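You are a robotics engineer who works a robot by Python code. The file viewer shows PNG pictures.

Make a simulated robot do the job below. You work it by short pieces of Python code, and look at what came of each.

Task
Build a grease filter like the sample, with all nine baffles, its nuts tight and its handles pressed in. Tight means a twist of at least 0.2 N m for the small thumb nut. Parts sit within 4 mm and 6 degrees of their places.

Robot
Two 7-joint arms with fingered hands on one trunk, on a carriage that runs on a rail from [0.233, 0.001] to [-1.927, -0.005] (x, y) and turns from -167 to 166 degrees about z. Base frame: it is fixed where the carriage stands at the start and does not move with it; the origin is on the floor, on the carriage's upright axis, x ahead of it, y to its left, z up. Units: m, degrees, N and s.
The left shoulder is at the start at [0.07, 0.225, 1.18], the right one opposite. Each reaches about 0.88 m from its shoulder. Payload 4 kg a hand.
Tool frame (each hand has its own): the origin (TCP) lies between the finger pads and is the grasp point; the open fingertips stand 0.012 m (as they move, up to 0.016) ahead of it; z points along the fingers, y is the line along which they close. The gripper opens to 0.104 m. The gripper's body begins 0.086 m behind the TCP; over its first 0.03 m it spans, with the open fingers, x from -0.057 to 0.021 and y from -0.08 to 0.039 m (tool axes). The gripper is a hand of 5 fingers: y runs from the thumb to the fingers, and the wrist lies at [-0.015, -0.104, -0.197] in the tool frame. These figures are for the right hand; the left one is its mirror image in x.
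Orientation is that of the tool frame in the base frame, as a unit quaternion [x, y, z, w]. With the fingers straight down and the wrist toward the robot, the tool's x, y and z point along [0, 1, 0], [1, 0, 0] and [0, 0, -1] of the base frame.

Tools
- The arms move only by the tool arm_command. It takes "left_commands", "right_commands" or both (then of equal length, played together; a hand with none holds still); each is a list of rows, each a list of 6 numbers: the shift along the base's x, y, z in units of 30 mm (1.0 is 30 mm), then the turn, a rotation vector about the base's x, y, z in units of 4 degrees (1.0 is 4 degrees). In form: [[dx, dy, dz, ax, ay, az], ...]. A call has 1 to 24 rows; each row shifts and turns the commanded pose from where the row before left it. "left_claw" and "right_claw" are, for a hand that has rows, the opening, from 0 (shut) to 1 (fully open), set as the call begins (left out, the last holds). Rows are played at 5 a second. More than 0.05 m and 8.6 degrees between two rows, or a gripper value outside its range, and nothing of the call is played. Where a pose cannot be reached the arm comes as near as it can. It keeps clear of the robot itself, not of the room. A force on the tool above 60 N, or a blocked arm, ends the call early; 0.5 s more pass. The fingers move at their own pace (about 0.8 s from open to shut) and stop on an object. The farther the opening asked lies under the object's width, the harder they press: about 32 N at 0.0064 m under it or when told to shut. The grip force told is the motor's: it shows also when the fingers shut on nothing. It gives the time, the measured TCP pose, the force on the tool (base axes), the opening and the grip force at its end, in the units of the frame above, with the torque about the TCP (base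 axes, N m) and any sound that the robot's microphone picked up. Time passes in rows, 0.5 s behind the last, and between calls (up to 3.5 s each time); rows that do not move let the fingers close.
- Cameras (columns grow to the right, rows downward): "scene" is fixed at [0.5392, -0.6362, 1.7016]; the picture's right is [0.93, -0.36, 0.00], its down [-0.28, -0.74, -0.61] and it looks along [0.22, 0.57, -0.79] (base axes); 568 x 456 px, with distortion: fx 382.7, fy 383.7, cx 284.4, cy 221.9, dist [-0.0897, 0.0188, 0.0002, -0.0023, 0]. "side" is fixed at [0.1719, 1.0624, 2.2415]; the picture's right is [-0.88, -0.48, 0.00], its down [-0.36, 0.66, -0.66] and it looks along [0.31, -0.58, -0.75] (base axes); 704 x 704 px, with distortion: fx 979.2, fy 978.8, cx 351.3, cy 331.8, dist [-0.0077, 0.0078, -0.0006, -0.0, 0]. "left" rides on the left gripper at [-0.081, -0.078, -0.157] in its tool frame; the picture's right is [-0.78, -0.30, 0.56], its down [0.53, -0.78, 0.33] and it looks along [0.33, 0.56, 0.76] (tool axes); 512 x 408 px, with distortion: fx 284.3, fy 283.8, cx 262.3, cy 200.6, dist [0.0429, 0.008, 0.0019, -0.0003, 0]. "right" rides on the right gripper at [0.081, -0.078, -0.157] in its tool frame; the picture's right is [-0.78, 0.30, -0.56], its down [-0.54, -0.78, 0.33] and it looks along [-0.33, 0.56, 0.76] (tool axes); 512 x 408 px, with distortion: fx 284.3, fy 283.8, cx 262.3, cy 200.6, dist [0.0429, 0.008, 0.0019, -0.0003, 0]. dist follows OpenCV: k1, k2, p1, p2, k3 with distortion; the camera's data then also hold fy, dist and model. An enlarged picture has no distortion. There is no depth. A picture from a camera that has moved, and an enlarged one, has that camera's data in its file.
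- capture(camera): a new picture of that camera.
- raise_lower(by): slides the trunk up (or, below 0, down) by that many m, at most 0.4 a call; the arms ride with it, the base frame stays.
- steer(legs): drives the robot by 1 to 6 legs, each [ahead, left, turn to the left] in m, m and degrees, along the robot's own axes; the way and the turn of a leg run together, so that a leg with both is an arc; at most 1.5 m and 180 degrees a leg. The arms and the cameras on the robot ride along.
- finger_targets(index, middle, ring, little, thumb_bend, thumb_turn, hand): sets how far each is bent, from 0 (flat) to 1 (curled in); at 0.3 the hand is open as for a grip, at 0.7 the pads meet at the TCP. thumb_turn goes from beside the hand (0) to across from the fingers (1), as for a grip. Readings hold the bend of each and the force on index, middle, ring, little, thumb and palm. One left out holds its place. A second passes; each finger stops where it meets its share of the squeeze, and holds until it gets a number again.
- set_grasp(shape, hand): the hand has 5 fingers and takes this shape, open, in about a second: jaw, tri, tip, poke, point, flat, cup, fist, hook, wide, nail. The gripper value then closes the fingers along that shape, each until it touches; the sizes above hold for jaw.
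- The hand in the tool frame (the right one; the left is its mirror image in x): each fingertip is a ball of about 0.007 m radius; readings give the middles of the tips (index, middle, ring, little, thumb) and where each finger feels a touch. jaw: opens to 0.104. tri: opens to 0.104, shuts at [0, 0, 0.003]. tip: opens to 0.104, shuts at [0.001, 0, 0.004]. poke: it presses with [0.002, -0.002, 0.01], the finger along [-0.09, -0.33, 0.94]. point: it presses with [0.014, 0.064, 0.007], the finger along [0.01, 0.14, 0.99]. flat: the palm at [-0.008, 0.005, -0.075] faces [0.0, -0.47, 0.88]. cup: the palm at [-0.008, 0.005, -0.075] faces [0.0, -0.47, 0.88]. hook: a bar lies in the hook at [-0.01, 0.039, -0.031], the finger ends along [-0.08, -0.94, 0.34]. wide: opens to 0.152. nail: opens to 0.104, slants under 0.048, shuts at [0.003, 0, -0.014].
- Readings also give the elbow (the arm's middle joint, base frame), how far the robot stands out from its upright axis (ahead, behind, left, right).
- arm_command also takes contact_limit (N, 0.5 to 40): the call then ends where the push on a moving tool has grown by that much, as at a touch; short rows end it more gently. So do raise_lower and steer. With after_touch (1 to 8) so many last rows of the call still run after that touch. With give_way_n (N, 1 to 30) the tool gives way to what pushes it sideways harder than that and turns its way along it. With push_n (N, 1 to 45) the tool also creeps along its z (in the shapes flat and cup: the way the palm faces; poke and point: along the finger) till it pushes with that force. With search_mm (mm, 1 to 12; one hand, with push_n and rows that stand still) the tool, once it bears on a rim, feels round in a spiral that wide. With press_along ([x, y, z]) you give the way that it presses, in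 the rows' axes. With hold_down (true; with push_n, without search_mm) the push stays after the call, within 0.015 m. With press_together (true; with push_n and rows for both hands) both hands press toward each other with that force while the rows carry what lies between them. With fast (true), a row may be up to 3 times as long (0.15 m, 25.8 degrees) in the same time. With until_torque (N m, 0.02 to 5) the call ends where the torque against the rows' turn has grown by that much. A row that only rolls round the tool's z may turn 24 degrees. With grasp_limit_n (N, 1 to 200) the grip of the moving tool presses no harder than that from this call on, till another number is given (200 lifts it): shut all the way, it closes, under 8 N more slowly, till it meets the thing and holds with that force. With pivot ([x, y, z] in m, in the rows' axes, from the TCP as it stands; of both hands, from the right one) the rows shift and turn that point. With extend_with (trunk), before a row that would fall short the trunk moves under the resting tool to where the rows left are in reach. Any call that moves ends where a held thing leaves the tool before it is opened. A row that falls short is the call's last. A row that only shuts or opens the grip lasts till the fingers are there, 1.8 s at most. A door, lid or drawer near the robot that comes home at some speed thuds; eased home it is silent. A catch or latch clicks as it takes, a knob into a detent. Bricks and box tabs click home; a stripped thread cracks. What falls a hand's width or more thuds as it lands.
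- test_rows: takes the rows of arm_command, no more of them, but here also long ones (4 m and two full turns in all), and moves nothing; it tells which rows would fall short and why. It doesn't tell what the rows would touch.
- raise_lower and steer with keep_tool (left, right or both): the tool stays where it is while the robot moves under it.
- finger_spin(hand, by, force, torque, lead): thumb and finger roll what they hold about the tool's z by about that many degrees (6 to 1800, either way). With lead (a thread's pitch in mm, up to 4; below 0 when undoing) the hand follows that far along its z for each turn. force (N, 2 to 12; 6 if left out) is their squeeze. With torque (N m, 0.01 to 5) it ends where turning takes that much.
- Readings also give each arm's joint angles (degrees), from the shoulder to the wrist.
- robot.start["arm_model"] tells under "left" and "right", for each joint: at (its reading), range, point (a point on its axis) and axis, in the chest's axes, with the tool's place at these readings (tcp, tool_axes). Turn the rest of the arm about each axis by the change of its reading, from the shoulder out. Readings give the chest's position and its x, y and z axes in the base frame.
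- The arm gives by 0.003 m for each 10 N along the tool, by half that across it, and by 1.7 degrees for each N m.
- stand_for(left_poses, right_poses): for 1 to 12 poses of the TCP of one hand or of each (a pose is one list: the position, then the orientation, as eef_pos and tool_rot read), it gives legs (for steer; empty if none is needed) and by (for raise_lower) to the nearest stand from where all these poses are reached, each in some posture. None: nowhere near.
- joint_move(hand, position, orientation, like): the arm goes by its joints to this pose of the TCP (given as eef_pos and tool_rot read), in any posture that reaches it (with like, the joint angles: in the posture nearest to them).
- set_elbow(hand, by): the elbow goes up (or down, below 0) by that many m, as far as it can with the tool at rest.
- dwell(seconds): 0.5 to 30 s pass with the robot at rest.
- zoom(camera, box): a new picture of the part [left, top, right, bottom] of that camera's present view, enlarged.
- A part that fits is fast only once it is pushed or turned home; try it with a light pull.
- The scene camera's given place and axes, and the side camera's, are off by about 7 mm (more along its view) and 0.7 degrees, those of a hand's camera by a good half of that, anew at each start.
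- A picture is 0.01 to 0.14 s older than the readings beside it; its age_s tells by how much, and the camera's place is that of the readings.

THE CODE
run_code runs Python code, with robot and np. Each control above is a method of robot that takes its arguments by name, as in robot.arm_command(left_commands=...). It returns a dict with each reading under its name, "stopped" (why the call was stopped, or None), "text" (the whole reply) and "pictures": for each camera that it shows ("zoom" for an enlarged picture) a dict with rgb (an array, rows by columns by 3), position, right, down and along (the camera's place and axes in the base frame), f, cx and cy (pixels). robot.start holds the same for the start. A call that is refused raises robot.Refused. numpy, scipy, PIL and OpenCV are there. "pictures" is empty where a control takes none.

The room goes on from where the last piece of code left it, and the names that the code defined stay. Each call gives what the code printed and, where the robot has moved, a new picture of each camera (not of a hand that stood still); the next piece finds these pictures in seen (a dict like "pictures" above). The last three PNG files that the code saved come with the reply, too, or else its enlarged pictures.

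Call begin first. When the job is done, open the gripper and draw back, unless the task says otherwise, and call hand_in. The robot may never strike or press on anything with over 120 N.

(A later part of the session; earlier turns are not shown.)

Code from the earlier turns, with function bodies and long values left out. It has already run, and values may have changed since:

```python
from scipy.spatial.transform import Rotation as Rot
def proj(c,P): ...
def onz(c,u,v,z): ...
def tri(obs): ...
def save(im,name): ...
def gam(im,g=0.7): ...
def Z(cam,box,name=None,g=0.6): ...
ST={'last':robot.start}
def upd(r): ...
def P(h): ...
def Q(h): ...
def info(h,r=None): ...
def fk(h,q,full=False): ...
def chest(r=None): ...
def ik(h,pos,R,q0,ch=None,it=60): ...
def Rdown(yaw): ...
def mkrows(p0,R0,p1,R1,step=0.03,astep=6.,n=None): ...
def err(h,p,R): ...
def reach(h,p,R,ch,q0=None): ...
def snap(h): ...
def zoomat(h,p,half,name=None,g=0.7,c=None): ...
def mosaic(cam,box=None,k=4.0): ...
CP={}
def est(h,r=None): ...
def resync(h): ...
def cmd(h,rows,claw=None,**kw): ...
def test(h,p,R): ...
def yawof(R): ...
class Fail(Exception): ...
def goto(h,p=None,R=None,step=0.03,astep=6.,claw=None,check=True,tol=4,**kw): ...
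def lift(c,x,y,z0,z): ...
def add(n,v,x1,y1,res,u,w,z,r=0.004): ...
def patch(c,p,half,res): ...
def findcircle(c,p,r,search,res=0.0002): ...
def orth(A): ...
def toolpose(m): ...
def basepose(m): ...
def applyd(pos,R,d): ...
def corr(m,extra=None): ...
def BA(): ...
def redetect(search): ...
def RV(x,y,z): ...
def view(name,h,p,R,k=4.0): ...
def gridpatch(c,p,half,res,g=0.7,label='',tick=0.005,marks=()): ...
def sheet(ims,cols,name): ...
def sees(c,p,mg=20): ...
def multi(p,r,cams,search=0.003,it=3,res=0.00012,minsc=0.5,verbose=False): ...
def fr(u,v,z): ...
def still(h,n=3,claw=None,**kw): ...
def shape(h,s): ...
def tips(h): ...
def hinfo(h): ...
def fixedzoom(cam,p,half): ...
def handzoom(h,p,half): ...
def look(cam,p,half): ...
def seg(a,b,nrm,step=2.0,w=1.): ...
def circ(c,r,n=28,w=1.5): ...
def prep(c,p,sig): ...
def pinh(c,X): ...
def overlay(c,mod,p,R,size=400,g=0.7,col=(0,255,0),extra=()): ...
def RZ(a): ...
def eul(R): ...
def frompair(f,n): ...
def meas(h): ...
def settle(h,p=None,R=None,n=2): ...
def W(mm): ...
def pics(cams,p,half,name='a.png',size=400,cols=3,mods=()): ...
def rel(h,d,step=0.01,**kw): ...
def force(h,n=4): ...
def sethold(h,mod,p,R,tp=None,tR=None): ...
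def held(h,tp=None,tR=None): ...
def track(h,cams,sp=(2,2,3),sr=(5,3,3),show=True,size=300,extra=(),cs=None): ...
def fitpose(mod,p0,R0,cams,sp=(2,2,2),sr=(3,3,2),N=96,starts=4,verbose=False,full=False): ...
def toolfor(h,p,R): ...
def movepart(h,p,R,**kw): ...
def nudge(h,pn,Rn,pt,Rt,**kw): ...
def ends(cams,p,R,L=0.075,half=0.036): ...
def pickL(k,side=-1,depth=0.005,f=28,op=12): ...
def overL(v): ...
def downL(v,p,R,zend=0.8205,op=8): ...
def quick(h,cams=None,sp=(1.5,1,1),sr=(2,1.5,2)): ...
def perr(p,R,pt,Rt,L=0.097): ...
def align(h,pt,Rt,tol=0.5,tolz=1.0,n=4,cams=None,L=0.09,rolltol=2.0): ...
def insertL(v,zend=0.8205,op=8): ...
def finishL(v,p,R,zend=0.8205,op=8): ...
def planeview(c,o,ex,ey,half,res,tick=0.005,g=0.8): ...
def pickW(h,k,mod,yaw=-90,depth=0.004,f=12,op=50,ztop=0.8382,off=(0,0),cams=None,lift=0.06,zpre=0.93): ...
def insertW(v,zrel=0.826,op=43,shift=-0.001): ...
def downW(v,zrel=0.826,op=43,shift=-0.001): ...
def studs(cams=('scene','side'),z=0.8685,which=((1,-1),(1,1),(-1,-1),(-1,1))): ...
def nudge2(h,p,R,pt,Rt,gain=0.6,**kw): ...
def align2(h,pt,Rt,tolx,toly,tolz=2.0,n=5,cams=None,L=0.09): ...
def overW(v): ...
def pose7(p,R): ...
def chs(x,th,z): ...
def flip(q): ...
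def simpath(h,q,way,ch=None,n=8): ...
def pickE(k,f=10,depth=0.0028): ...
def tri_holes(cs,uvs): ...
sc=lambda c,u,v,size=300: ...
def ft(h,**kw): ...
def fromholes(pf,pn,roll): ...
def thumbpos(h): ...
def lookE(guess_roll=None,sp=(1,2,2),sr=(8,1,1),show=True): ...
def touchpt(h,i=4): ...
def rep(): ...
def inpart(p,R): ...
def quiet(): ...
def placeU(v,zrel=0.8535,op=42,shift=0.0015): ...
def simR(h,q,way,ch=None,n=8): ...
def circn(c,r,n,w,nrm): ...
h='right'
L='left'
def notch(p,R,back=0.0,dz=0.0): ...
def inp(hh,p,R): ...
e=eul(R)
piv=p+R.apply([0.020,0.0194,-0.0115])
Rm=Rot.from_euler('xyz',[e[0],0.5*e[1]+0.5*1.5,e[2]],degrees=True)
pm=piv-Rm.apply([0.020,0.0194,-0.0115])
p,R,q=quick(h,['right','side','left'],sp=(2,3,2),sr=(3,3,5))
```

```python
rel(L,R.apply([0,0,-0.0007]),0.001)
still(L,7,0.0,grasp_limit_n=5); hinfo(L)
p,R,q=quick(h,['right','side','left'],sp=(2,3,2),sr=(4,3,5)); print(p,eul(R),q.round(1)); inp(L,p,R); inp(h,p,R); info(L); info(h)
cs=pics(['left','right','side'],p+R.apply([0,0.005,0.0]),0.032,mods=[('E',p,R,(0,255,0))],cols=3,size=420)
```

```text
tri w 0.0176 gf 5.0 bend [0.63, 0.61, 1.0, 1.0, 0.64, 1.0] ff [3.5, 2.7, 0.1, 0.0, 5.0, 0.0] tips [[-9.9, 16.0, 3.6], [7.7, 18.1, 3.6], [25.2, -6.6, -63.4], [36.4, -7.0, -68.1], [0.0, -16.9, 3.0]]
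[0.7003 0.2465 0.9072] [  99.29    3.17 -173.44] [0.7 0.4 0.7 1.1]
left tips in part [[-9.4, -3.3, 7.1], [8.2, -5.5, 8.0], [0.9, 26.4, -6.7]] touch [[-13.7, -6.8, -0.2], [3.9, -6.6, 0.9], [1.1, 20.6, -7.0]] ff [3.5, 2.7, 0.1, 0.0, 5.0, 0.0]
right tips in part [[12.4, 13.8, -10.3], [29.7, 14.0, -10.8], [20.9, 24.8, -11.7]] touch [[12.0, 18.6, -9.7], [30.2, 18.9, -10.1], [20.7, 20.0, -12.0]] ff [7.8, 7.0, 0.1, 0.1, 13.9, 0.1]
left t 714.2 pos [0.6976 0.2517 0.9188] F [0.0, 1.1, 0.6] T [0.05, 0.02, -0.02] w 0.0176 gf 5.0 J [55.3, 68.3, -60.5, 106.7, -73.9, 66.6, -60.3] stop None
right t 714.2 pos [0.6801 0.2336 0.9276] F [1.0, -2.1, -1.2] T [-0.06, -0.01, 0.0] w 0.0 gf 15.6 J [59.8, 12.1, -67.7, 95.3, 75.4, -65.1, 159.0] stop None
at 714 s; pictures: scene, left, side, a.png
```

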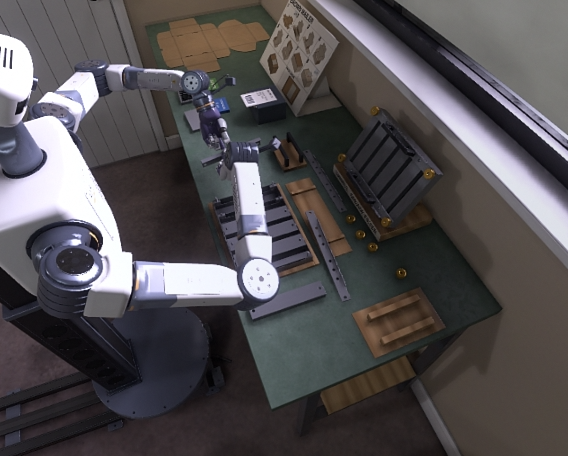

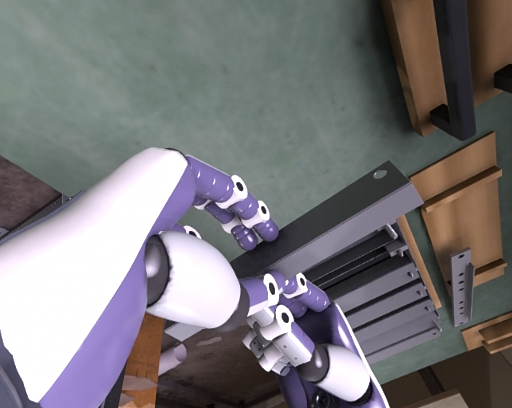

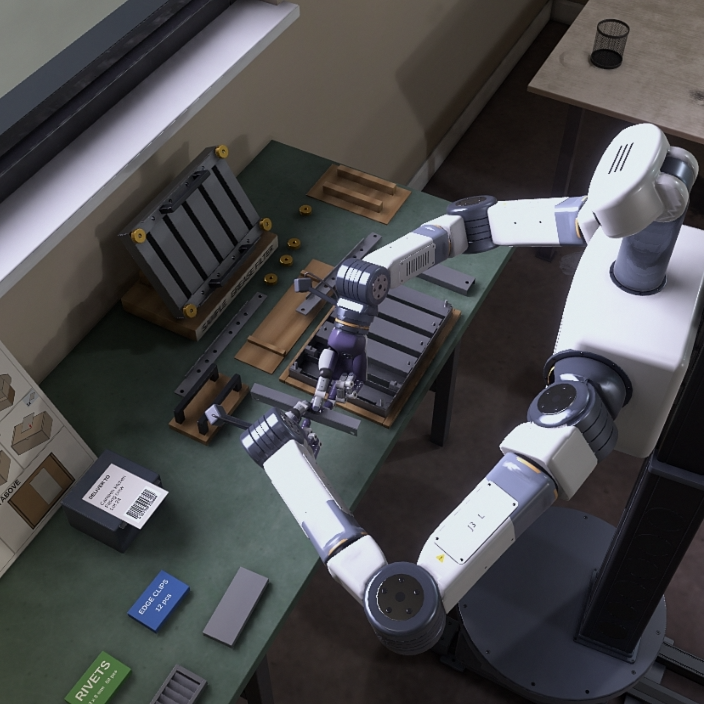

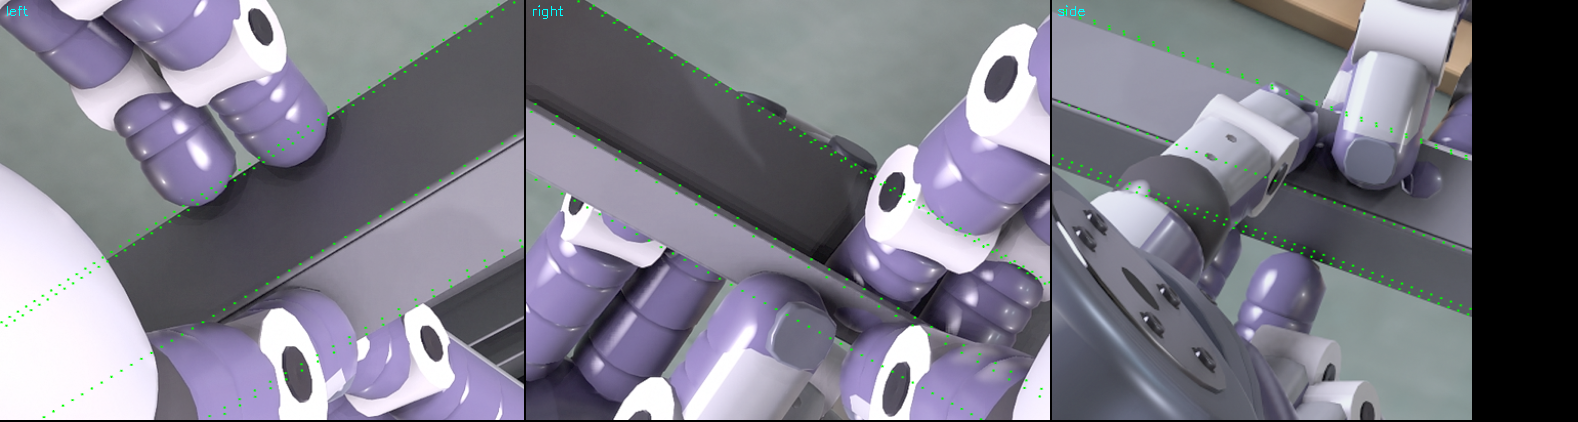

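```python
still(L,5,0.0,grasp_limit_n=9); hinfo(L)
p,R,q=quick(h,['right','side','left'],sp=(2,3,2),sr=(4,3,5)); print(p,eul(R),q.round(1)); inp(L,p,R); inp(h,p,R); info(L); info(h)
still(L,4)
p,R,q=quick(h,['right','side','left'],sp=(2,3,2),sr=(4,3,5)); print(p,eul(R),q.round(1)); inp(L,p,R)
cs=pics(['left','right'],p+R.apply([0,-0.005,0.0]),0.022,mods=[('E',p,R,(0,255,0))],cols=3,size=500)
```

```text
tri w 0.0169 gf 9.3 bend [0.62, 0.65, 1.0, 1.0, 0.63, 1.0] ff [6.4, 2.8, 0.1, 0.0, 7.8, 0.0] tips [[-8.9, 15.7, 5.0], [8.8, 14.3, 2.8], [25.2, -3.4, -64.5], [36.8, -5.0, -70.5], [-0.2, -15.2, 3.3]]
[0.7    0.2462 0.9066] [ 102.06    3.02 -171.82] [0.9 0.3 0.8 1.1]
left tips in part [[-9.0, -2.5, 5.8], [8.7, -0.5, 7.4], [0.4, 25.3, -7.3]] touch [[-13.1, -6.5, 0.0], [4.2, -3.0, 0.5], [0.7, 21.4, -6.9]] ff [6.4, 2.8, 0.1, 0.0, 7.8, 0.0]
right tips in part [[12.1, 13.6, -10.1], [28.3, 13.1, -11.4], [20.7, 24.6, -11.8]] touch [[12.5, 18.6, -10.3], [29.1, 17.8, -9.4], [19.2, 19.8, -11.8]] ff [7.5, 8.2, 0.1, 0.0, 13.7, 0.0]
left t 715.3 pos [0.6976 0.2517 0.919 ] F [0.5, 1.8, 1.1] T [-0.01, 0.06, 0.0] w 0.0169 gf 9.3 J [55.3, 68.2, -60.4, 106.7, -73.9, 66.7, -60.3] stop None
right t 715.3 pos [0.68   0.2336 0.9272] F [-0.5, -0.8, -1.9] T [-0.01, -0.01, 0.0] w 0.0 gf 16.5 J [59.8, 12.1, -67.8, 95.2, 75.4, -65.1, 159.0] stop None
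[0.7003 0.2459 0.9064] [ 102.88    3.4  -170.48] [0.9 0.3 0.8 1.1]
left tips in part [[-8.8, -2.2, 6.1], [8.8, 0.1, 8.1], [0.5, 25.6, -7.1]] touch [[-13.1, -6.2, -0.2], [5.5, -2.5, -0.1], [0.6, 20.6, -6.4]] ff [6.7, 3.6, 0.0, 0.1, 8.0, 0.0]
at 716 s; pictures: scene, side, a.png
```

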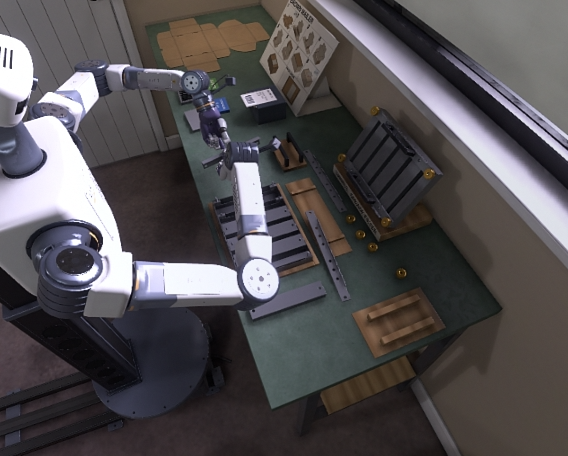

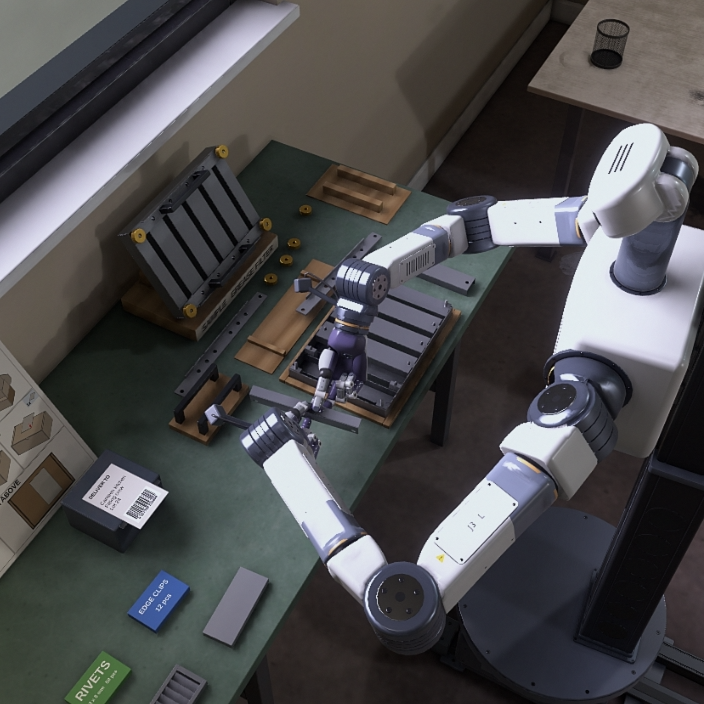

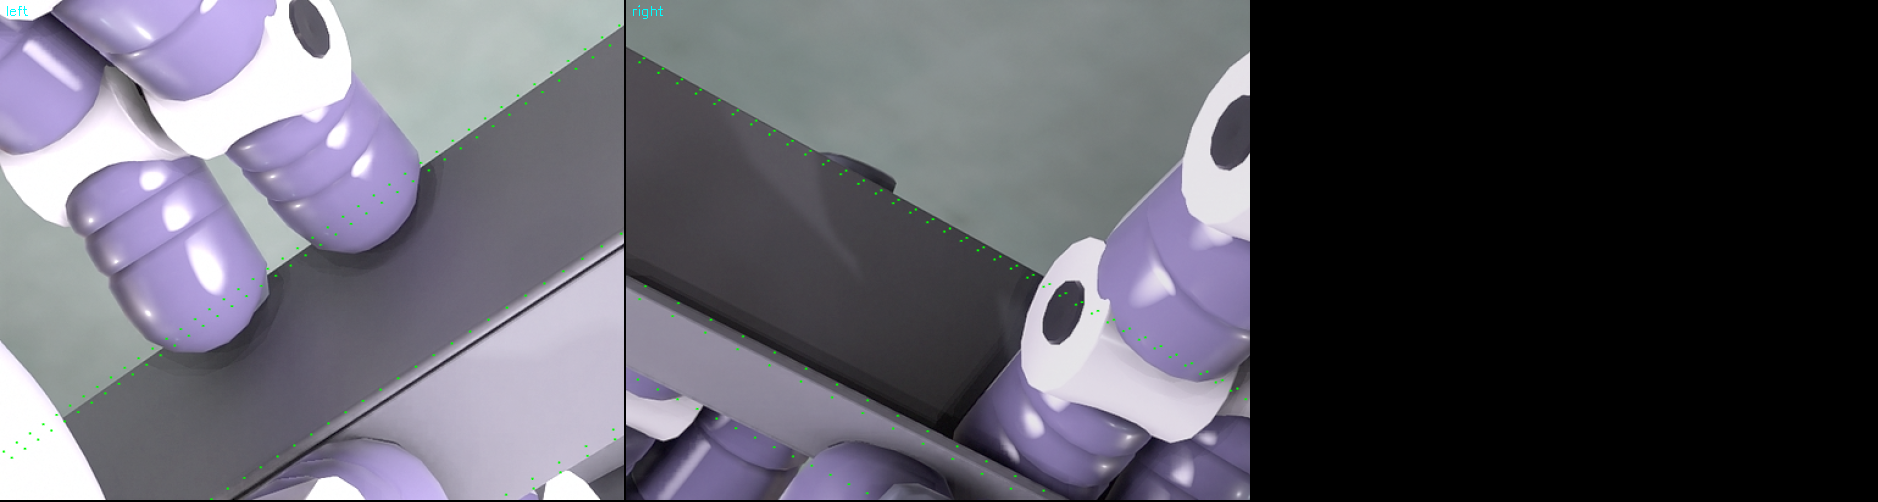

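```python
still(L,5,W(42)); still(h,2)
p,R,q=quick(h,['right','side','left'],sp=(2,3,3),sr=(6,3,5)); print(p,eul(R),q.round(1)); inp(L,p,R); inp(h,p,R)
def notch2(p,R,ang=12,y=0.0095,z=0.0018):
    Rt=R*RV(-ang,0,0)*Rdown(-90); return p+R.apply([0,y,z]),Rt
pt,Rt=notch2(p,R); print(pt,CP[L][0],np.degrees((Rt*CP[L][1].inv()).as_rotvec()))
print(test(L,pt,Rt)['text'][:200])
cs=pics(['left','right','side'],p+R.apply([0,0.005,0.0]),0.032,mods=[('E',p,R,(0,255,0))],cols=3,size=360)
```

```text
[0.6994 0.247  0.9058] [  99.87   -0.11 -171.56] [1.  0.4 0.8 1.1]
left tips in part [[-10.6, -13.0, 10.8], [6.1, -13.6, 10.7], [2.8, 37.8, -14.1]] touch [None, None, None] ff [0.0, 0.1, 0.0, 0.0, 0.0, 0.1]
right tips in part [[12.0, 14.3, -10.0], [28.3, 13.1, -10.9], [19.8, 25.0, -11.7]] touch [[12.5, 18.3, -9.8], [29.3, 18.5, -10.6], [20.3, 19.6, -11.6]] ff [8.2, 6.7, 0.1, 0.1, 14.2, 0.0]
[0.699  0.2504 0.9149] [0.6993 0.2523 0.9189] [-14.8524   1.9619   0.8796]
every row is in reach
left fingertips at the last pose, as now bent (base frame): [[0.708, 0.247, 0.887], [0.69, 0.245, 0.887], [0.665, 0.301, 0.924], [0.654, 0.305, 0.925], [0.699, 0.245, 0.944]]
at 719 s; pictures: scene, left, side, a.png
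```

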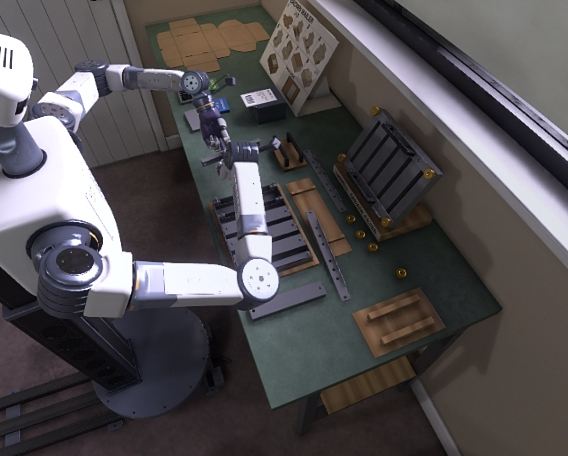

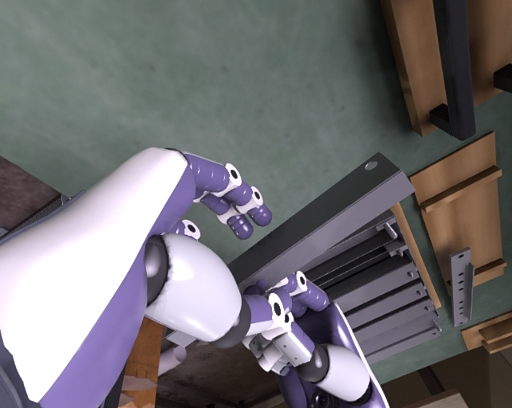

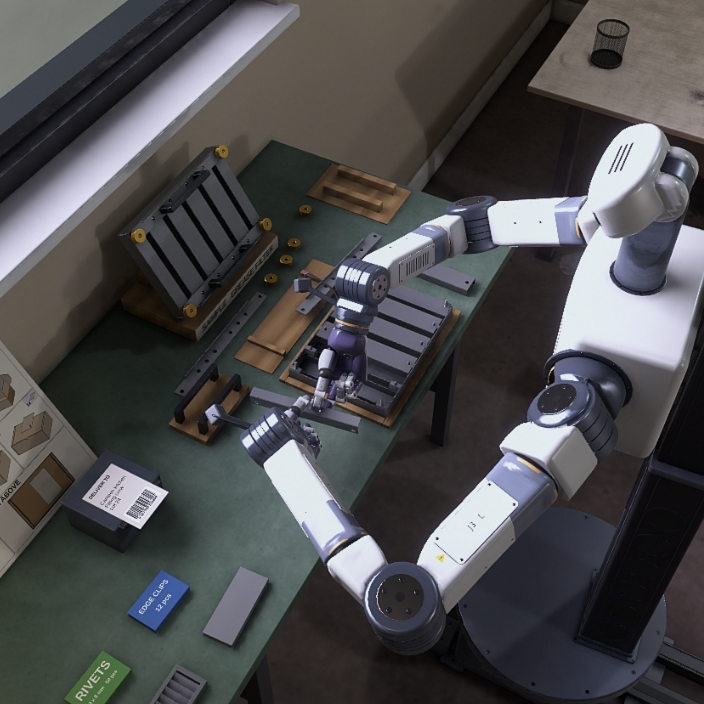

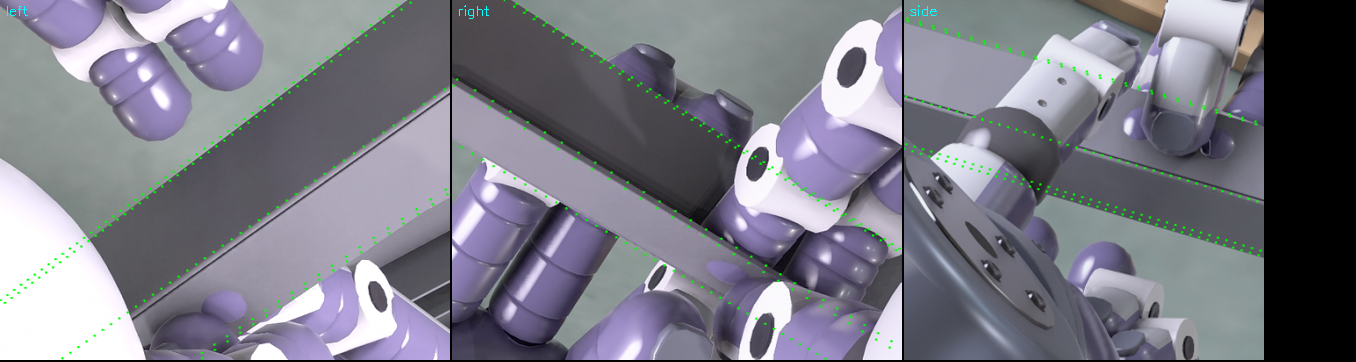

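```python
r=goto(L,pt,Rt,step=0.003,astep=3,contact_limit=2); print(settle(L,n=1))
still(L,4,W(35))
p,R,q=quick(h,['right','side','left'],sp=(2,3,3),sr=(4,3,5)); print(p,eul(R),q.round(1)); inp(L,p,R); info(L)
cs=pics(['left','right','side'],p+R.apply([0,0.005,0.0]),0.032,mods=[('E',p,R,(0,255,0))],cols=3,size=360)
```

```text
(array([-0.0635, -1.7072, -0.0262]), array([0.1372, 0.0297, 0.146 ]))
[0.6994 0.2474 0.9055] [ 100.03   -0.35 -171.27] [1.1 0.9 0.9 0.8]
left tips in part [[-8.5, -14.7, 1.6], [9.2, -16.3, 1.9], [0.2, 33.8, -8.5]] touch [None, None, None] ff [0.0, 0.0, 0.1, 0.1, 0.0, 0.0]
left t 723.1 pos [0.6987 0.2488 0.9141] F [-0.4, 0.1, 0.6] T [-0.03, 0.03, -0.02] w 0.0354 gf 0.0 J [47.5, 68.0, -57.6, 100.8, -58.2, 62.2, -71.9] stop None
at 723 s; pictures: scene, left, side, a.png
```

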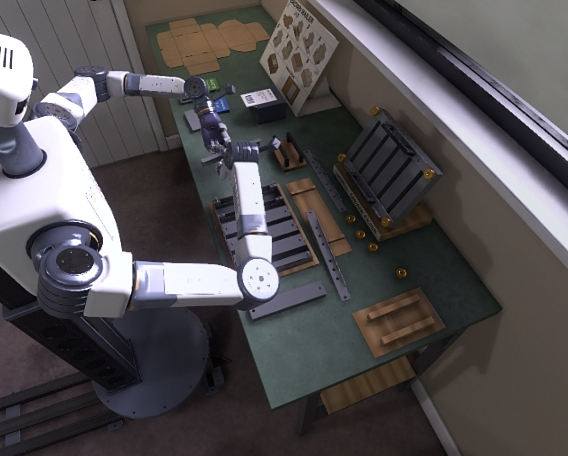

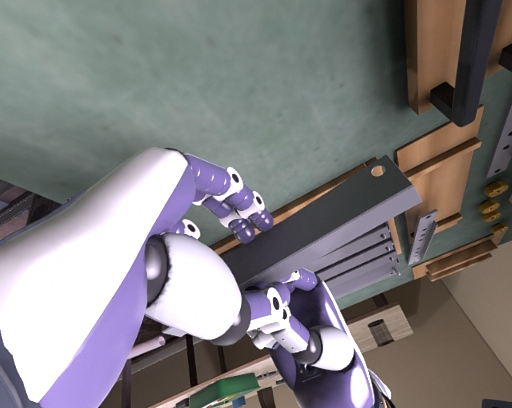

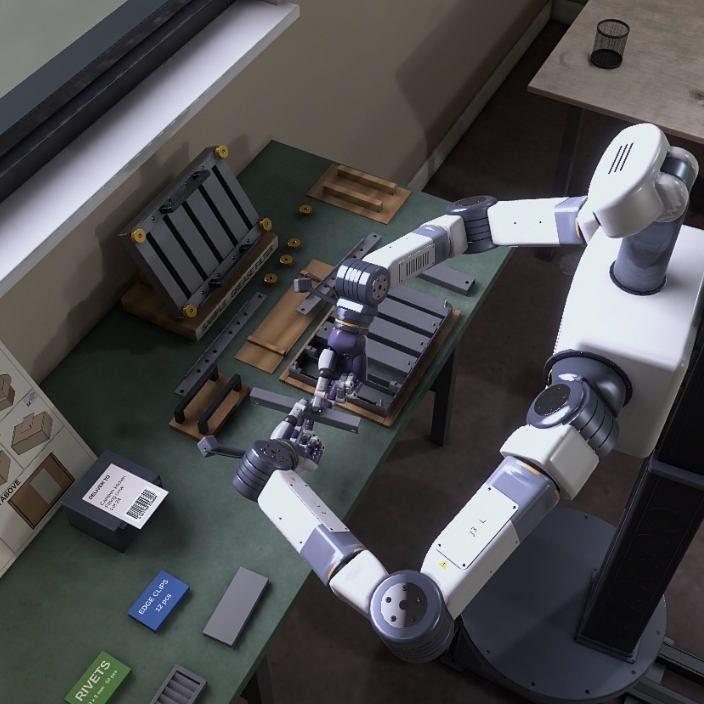

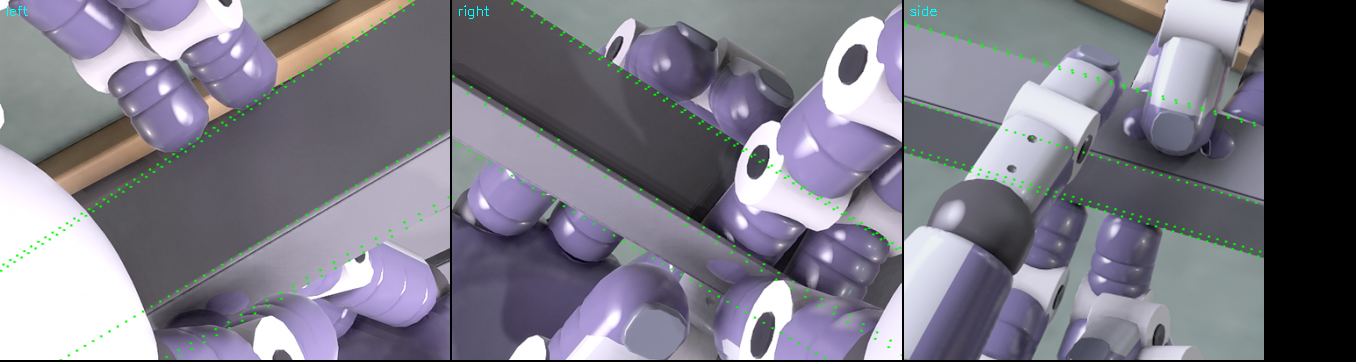

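```python
def both():
    p,R,q=quick(h,['right','side','left'],sp=(2,3,3),sr=(5,3,5)); print(p,eul(R),q.round(1)); inp(L,p,R); return p,R
still(L,7,0.0,grasp_limit_n=5); p,R=both(); info(L)
still(L,5,0.0,grasp_limit_n=9); p,R=both(); info(L)
still(L,5); p,R=both(); inp(h,p,R)
cs=pics(['left','right'],p+R.apply([0,-0.005,0.0]),0.022,mods=[('E',p,R,(0,255,0))],cols=2,size=450)
```

```text
[0.6982 0.2538 0.9069] [  83.32   -1.01 -170.61] [1.  0.9 0.9 0.9]
left tips in part [[-8.4, -6.9, -9.9], [9.6, -6.3, -7.6], [1.0, 25.9, -4.9]] touch [[-8.6, -7.7, -0.8], None, [0.6, 20.0, -5.3]] ff [2.4, 0.3, 0.0, 0.0, 4.2, 0.0]
left t 725.4 pos [0.6987 0.2484 0.9142] F [-0.5, -1.7, 1.5] T [-0.06, 0.0, 0.02] w 0.0197 gf 5.0 J [47.6, 67.7, -57.5, 100.4, -58.0, 62.7, -72.4] stop None
[0.6978 0.2558 0.9077] [  78.99   -1.77 -170.54] [0.7 0.8 1.  0.6]
left tips in part [[-8.5, -3.7, -10.6], [8.7, -2.3, -9.3], [0.1, 26.2, -5.0]] touch [[-9.9, -7.3, -0.0], [7.8, -7.3, -0.3], [-0.0, 19.2, -5.3]] ff [3.9, 0.6, 0.0, 0.0, 7.8, 0.1]
left t 726.5 pos [0.6992 0.2479 0.9162] F [1.4, -0.3, 3.9] T [-0.05, 0.02, 0.0] w 0.0174 gf 8.5 J [47.6, 67.7, -57.5, 100.4, -57.9, 62.7, -72.4] stop None
[0.6983 0.2559 0.9078] [  79.24   -1.25 -170.2 ] [0.7 0.8 1.  0.6]
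left tips in part [[-8.1, -3.9, -10.9], [7.5, -2.4, -9.5], [0.2, 26.1, -5.4]] touch [[-9.7, -6.8, -1.6], [6.5, -7.6, -1.3], [0.8, 20.3, -5.2]] ff [3.7, 0.5, 0.0, 0.0, 8.4, 0.1]
right tips in part [[9.8, 14.1, -12.3], [30.5, 13.7, -12.2], [20.5, 24.3, -11.3]] touch [[9.4, 18.5, -12.5], [29.1, 19.1, -13.2], [20.4, 19.6, -10.4]] ff [13.5, 6.7, 0.0, 0.0, 14.7, 0.1]
at 728 s; pictures: scene, left, side, a.png
```

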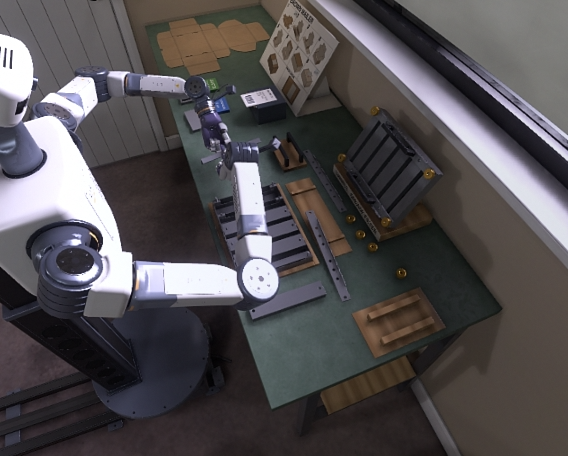

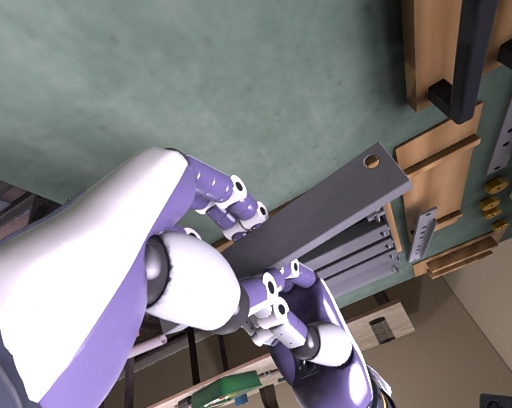

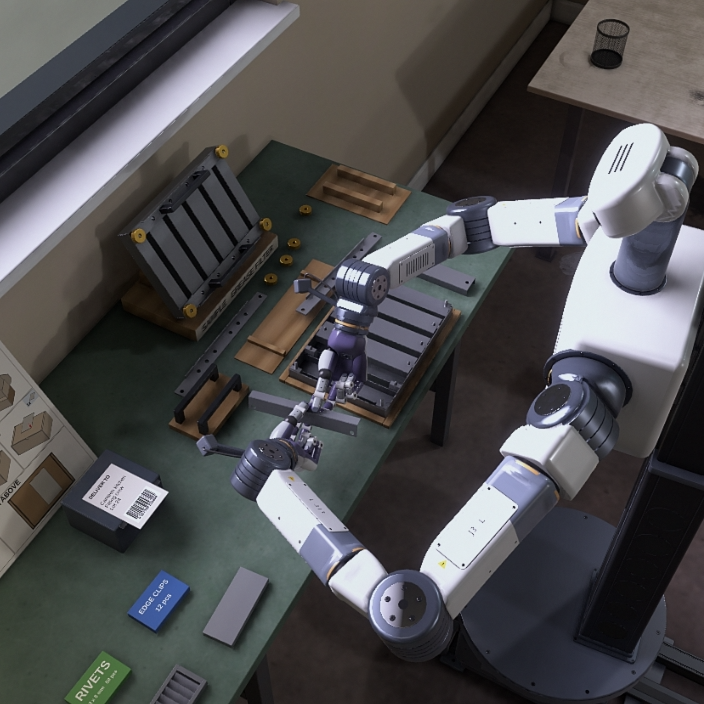

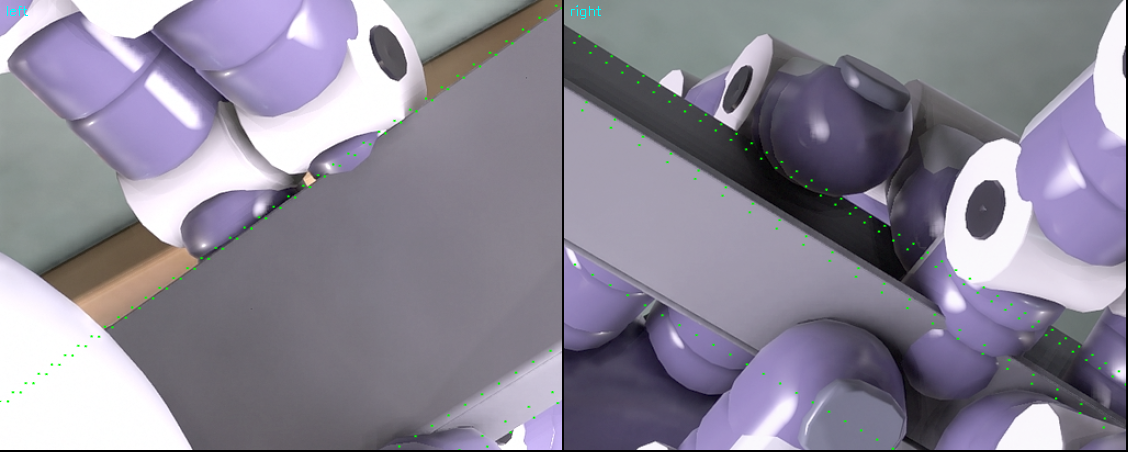

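```python
still(L,5,W(42)); still(h,3)
p,R,q=quick(h,['right','side','left'],sp=(2,3,5),sr=(10,3,5)); p,R=both(); inp(h,p,R)
cs=pics(['left','right','side'],p+R.apply([0,0.005,0.0]),0.032,mods=[('E',p,R,(0,255,0))],cols=3,size=330)
```

```text
[0.7012 0.251  0.9081] [  92.43    2.43 -170.02] [0.9 0.9 1.  1. ]
left tips in part [[-5.6, -20.7, -5.6], [11.5, -20.3, -5.4], [-0.1, 36.8, -8.7]] touch [None, None, None] ff [0.1, 0.0, 0.1, 0.0, 0.1, 0.0]
right tips in part [[11.4, 14.3, -11.1], [29.6, 13.8, -11.4], [20.0, 24.9, -10.9]] touch [[10.6, 19.1, -11.3], [29.0, 18.5, -11.3], [19.8, 20.6, -11.1]] ff [9.0, 6.4, 0.0, 0.0, 14.8, 0.0]
at 732 s; pictures: scene, left, side, a.png
```

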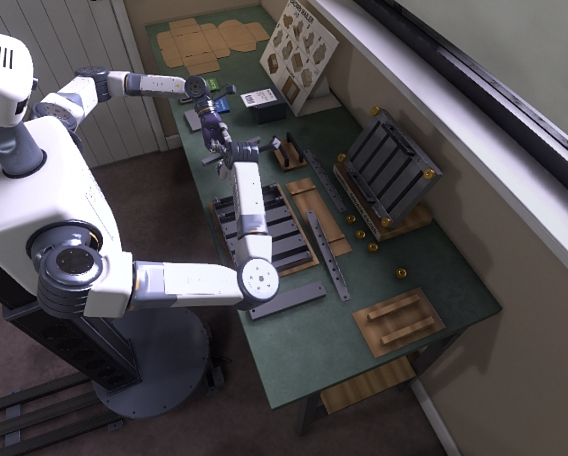

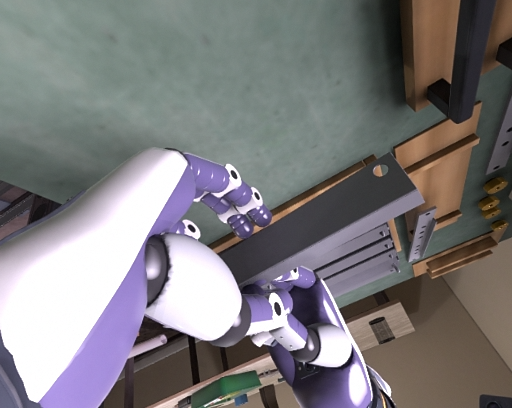

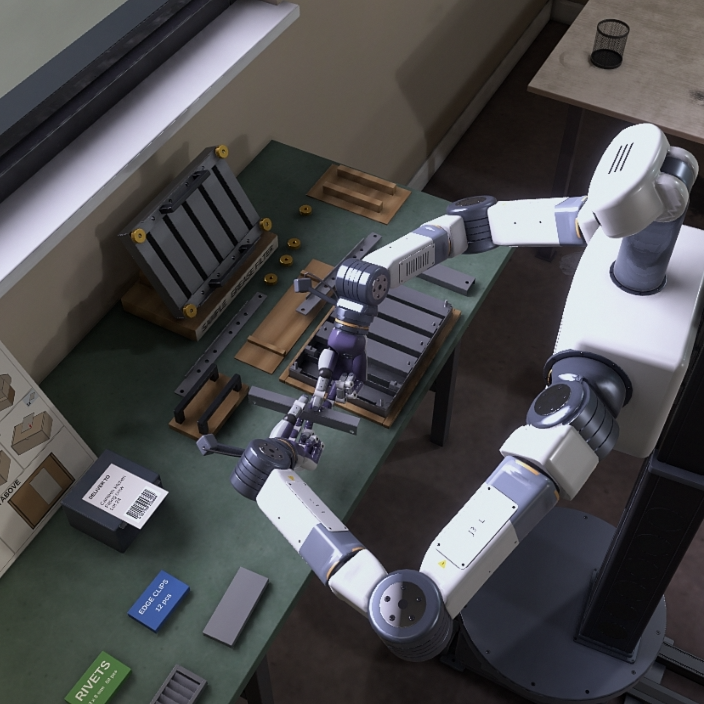

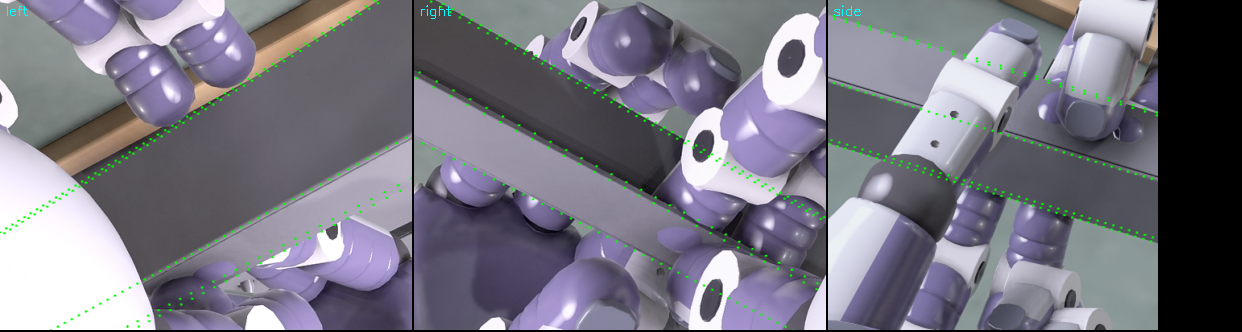

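```python
pt,Rt=notch2(p,R,14,0.009,0.0029)
r=goto(L,pt,Rt,step=0.003,astep=3,contact_limit=2); still(L,4,W(35))
for i in range(3):
    p,R=both(); tp,tR=meas(L); T=R.inv().apply(tp+tR.apply(tips(L))-p)*1000
    pt,Rt=notch2(p,R,14,0.009,0.0029); e=R.inv().apply(tp-pt)*1000; a=np.degrees((R.inv()*tR*Rt.inv()*R).as_rotvec()); print('err',e.round(1),a.round(1))
    if abs(e[2])<0.5 and abs(e[1])<1.2 and abs(a[1])<1.2 and abs(a[2])<3: break
    dR=Rt*tR.inv(); goto(L,CP[L][0]+pt-tp,dR*CP[L][1],step=0.003,astep=2,check=False); still(L,2)
else: raise Fail('not aligned')
still(L,7,0.0,grasp_limit_n=5); p,R=both(); info(L); hinfo(L)
cs=pics(['left','right'],p+R.apply([0,-0.005,0.0]),0.022,mods=[('E',p,R,(0,255,0))],cols=2,size=450)
```

```text
[0.7012 0.2509 0.9082] [  92.51    2.66 -170.04] [1.  0.8 1.  0.9]
left tips in part [[-9.5, -17.6, 3.1], [9.5, -17.3, 4.2], [-0.6, 32.2, -7.4]] touch [None, None, None] ff [0.0, 0.1, 0.0, 0.0, 0.0, 0.0]
err [-0.  -1.1 -1.7] [ 0.1 -0.2  0.1]
[0.7017 0.2509 0.9081] [  92.75    2.79 -170.02] [1.1 0.8 0.9 0.7]
left tips in part [[-8.7, -16.2, 5.7], [10.3, -15.9, 6.7], [0.2, 33.5, -5.0]] touch [None, None, None] ff [0.0, 0.1, 0.0, 0.0, 0.0, 0.1]
err [0.7 0.3 0.7] [-0.1 -0.2  0.2]
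[0.7015 0.2509 0.9082] [  92.66    2.72 -170.13] [1.  0.8 1.  0.8]
left tips in part [[-8.6, -16.3, 4.9], [10.4, -16.1, 5.8], [0.2, 33.4, -5.8]] touch [None, None, None] ff [0.0, 0.0, 0.1, 0.0, 0.0, 0.0]
err [ 0.8  0.2 -0.1] [-0.   0.4  0.1]
[0.7019 0.2482 0.907 ] [  99.64    2.38 -171.34] [0.8 0.9 0.9 1. ]
left tips in part [[-8.3, -5.2, 7.9], [9.9, -7.0, 6.8], [0.6, 26.2, -4.2]] touch [[-11.8, -7.8, 0.2], [6.4, -7.3, -0.5], [0.5, 19.9, -4.6]] ff [0.7, 3.2, 0.1, 0.1, 3.5, 0.0]
left t 738.6 pos [0.6995 0.2543 0.9169] F [-0.2, 1.1, 0.2] T [0.01, -0.01, 0.02] w 0.0205 gf 4.6 J [51.8, 69.5, -59.1, 105.7, -69.1, 62.7, -62.1] stop None
tri w 0.0205 gf 4.6 bend [0.64, 0.61, 1.0, 1.0, 0.63, 1.0] ff [0.7, 3.2, 0.1, 0.1, 3.5, 0.0] tips [[-9.1, 16.5, 3.0], [9.2, 17.9, 4.1], [25.7, -5.5, -62.7], [35.6, -5.9, -68.3], [-0.1, -17.1, 2.7]]
at 739 s; pictures: scene, left, side, a.png
```

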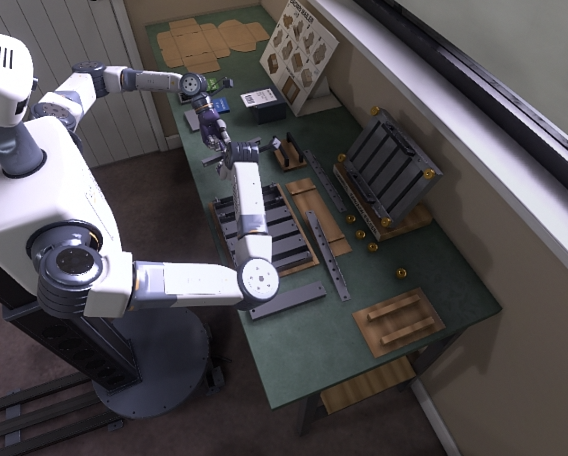

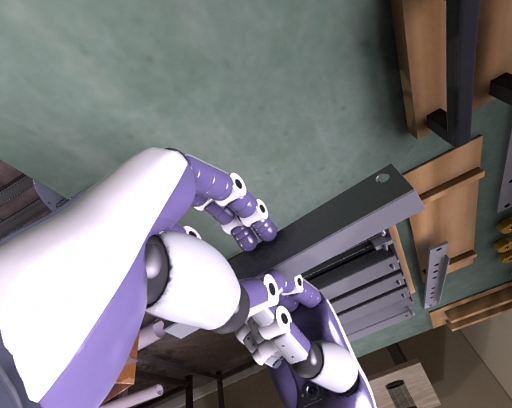

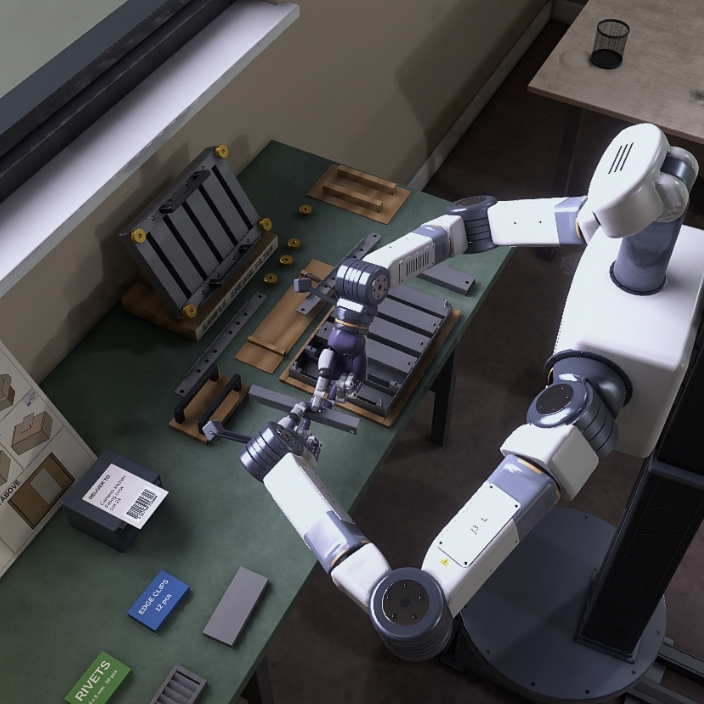

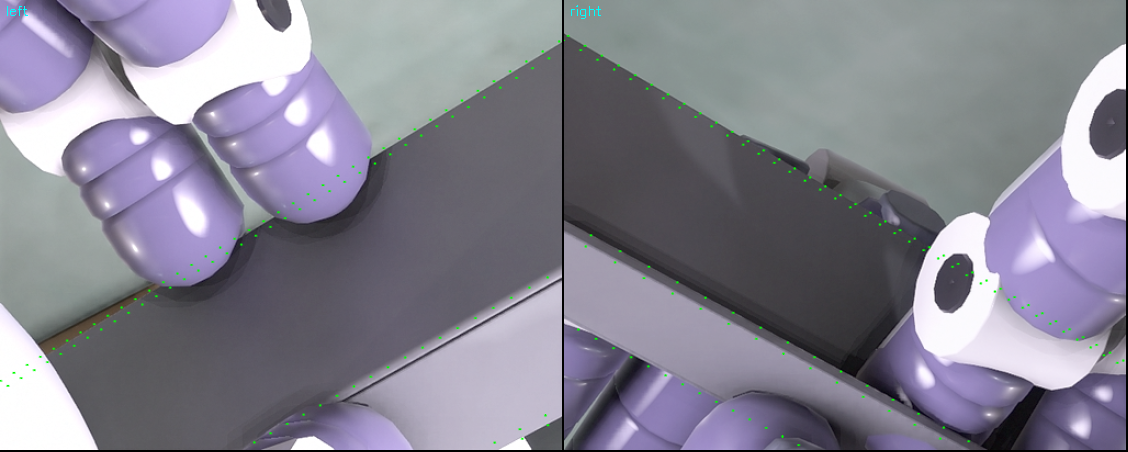

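```python
piv=p+R.apply([0,0.021,-0.005]); dR=R*RV(4,-3,0)*R.inv()
goto(L,piv+dR.apply(CP[L][0]-piv),dR*CP[L][1],step=0.002,astep=1.5,check=False); still(L,3)
p,R=both(); info(L); hinfo(L)
print('angle',np.degrees((R.inv()*meas(L)[1]*Rdown(-90).inv()).as_rotvec()))
cs=pics(['left','right'],p+R.apply([0,-0.005,0.0]),0.022,mods=[('E',p,R,(0,255,0))],cols=2,size=450)
```

```text
[0.7022 0.2463 0.907 ] [ 102.29    2.88 -173.71] [1.1 0.8 0.8 0.6]
left tips in part [[-9.2, -4.0, 8.6], [9.0, -6.0, 7.8], [0.1, 27.5, -2.8]] touch [[-13.5, -6.2, 0.4], [4.9, -7.1, 1.1], [-0.2, 20.8, -2.9]] ff [1.3, 3.5, 0.0, 0.0, 3.1, 0.0]
left t 740.3 pos [0.7009 0.255  0.9172] F [-0.7, 0.2, -0.3] T [0.04, 0.02, 0.03] w 0.0205 gf 4.9 J [49.9, 68.5, -57.9, 102.7, -64.4, 63.0, -69.7] stop None
tri w 0.0205 gf 4.9 bend [0.64, 0.61, 1.0, 1.0, 0.63, 1.0] ff [1.3, 3.5, 0.0, 0.0, 3.1, 0.0] tips [[-9.1, 16.5, 3.0], [9.2, 17.9, 4.1], [24.6, -6.2, -64.3], [35.6, -5.9, -68.3], [-0.1, -17.1, 2.7]]
angle [-20.0169   1.048   -0.808 ]
at 740 s; pictures: scene, left, side, a.png
```

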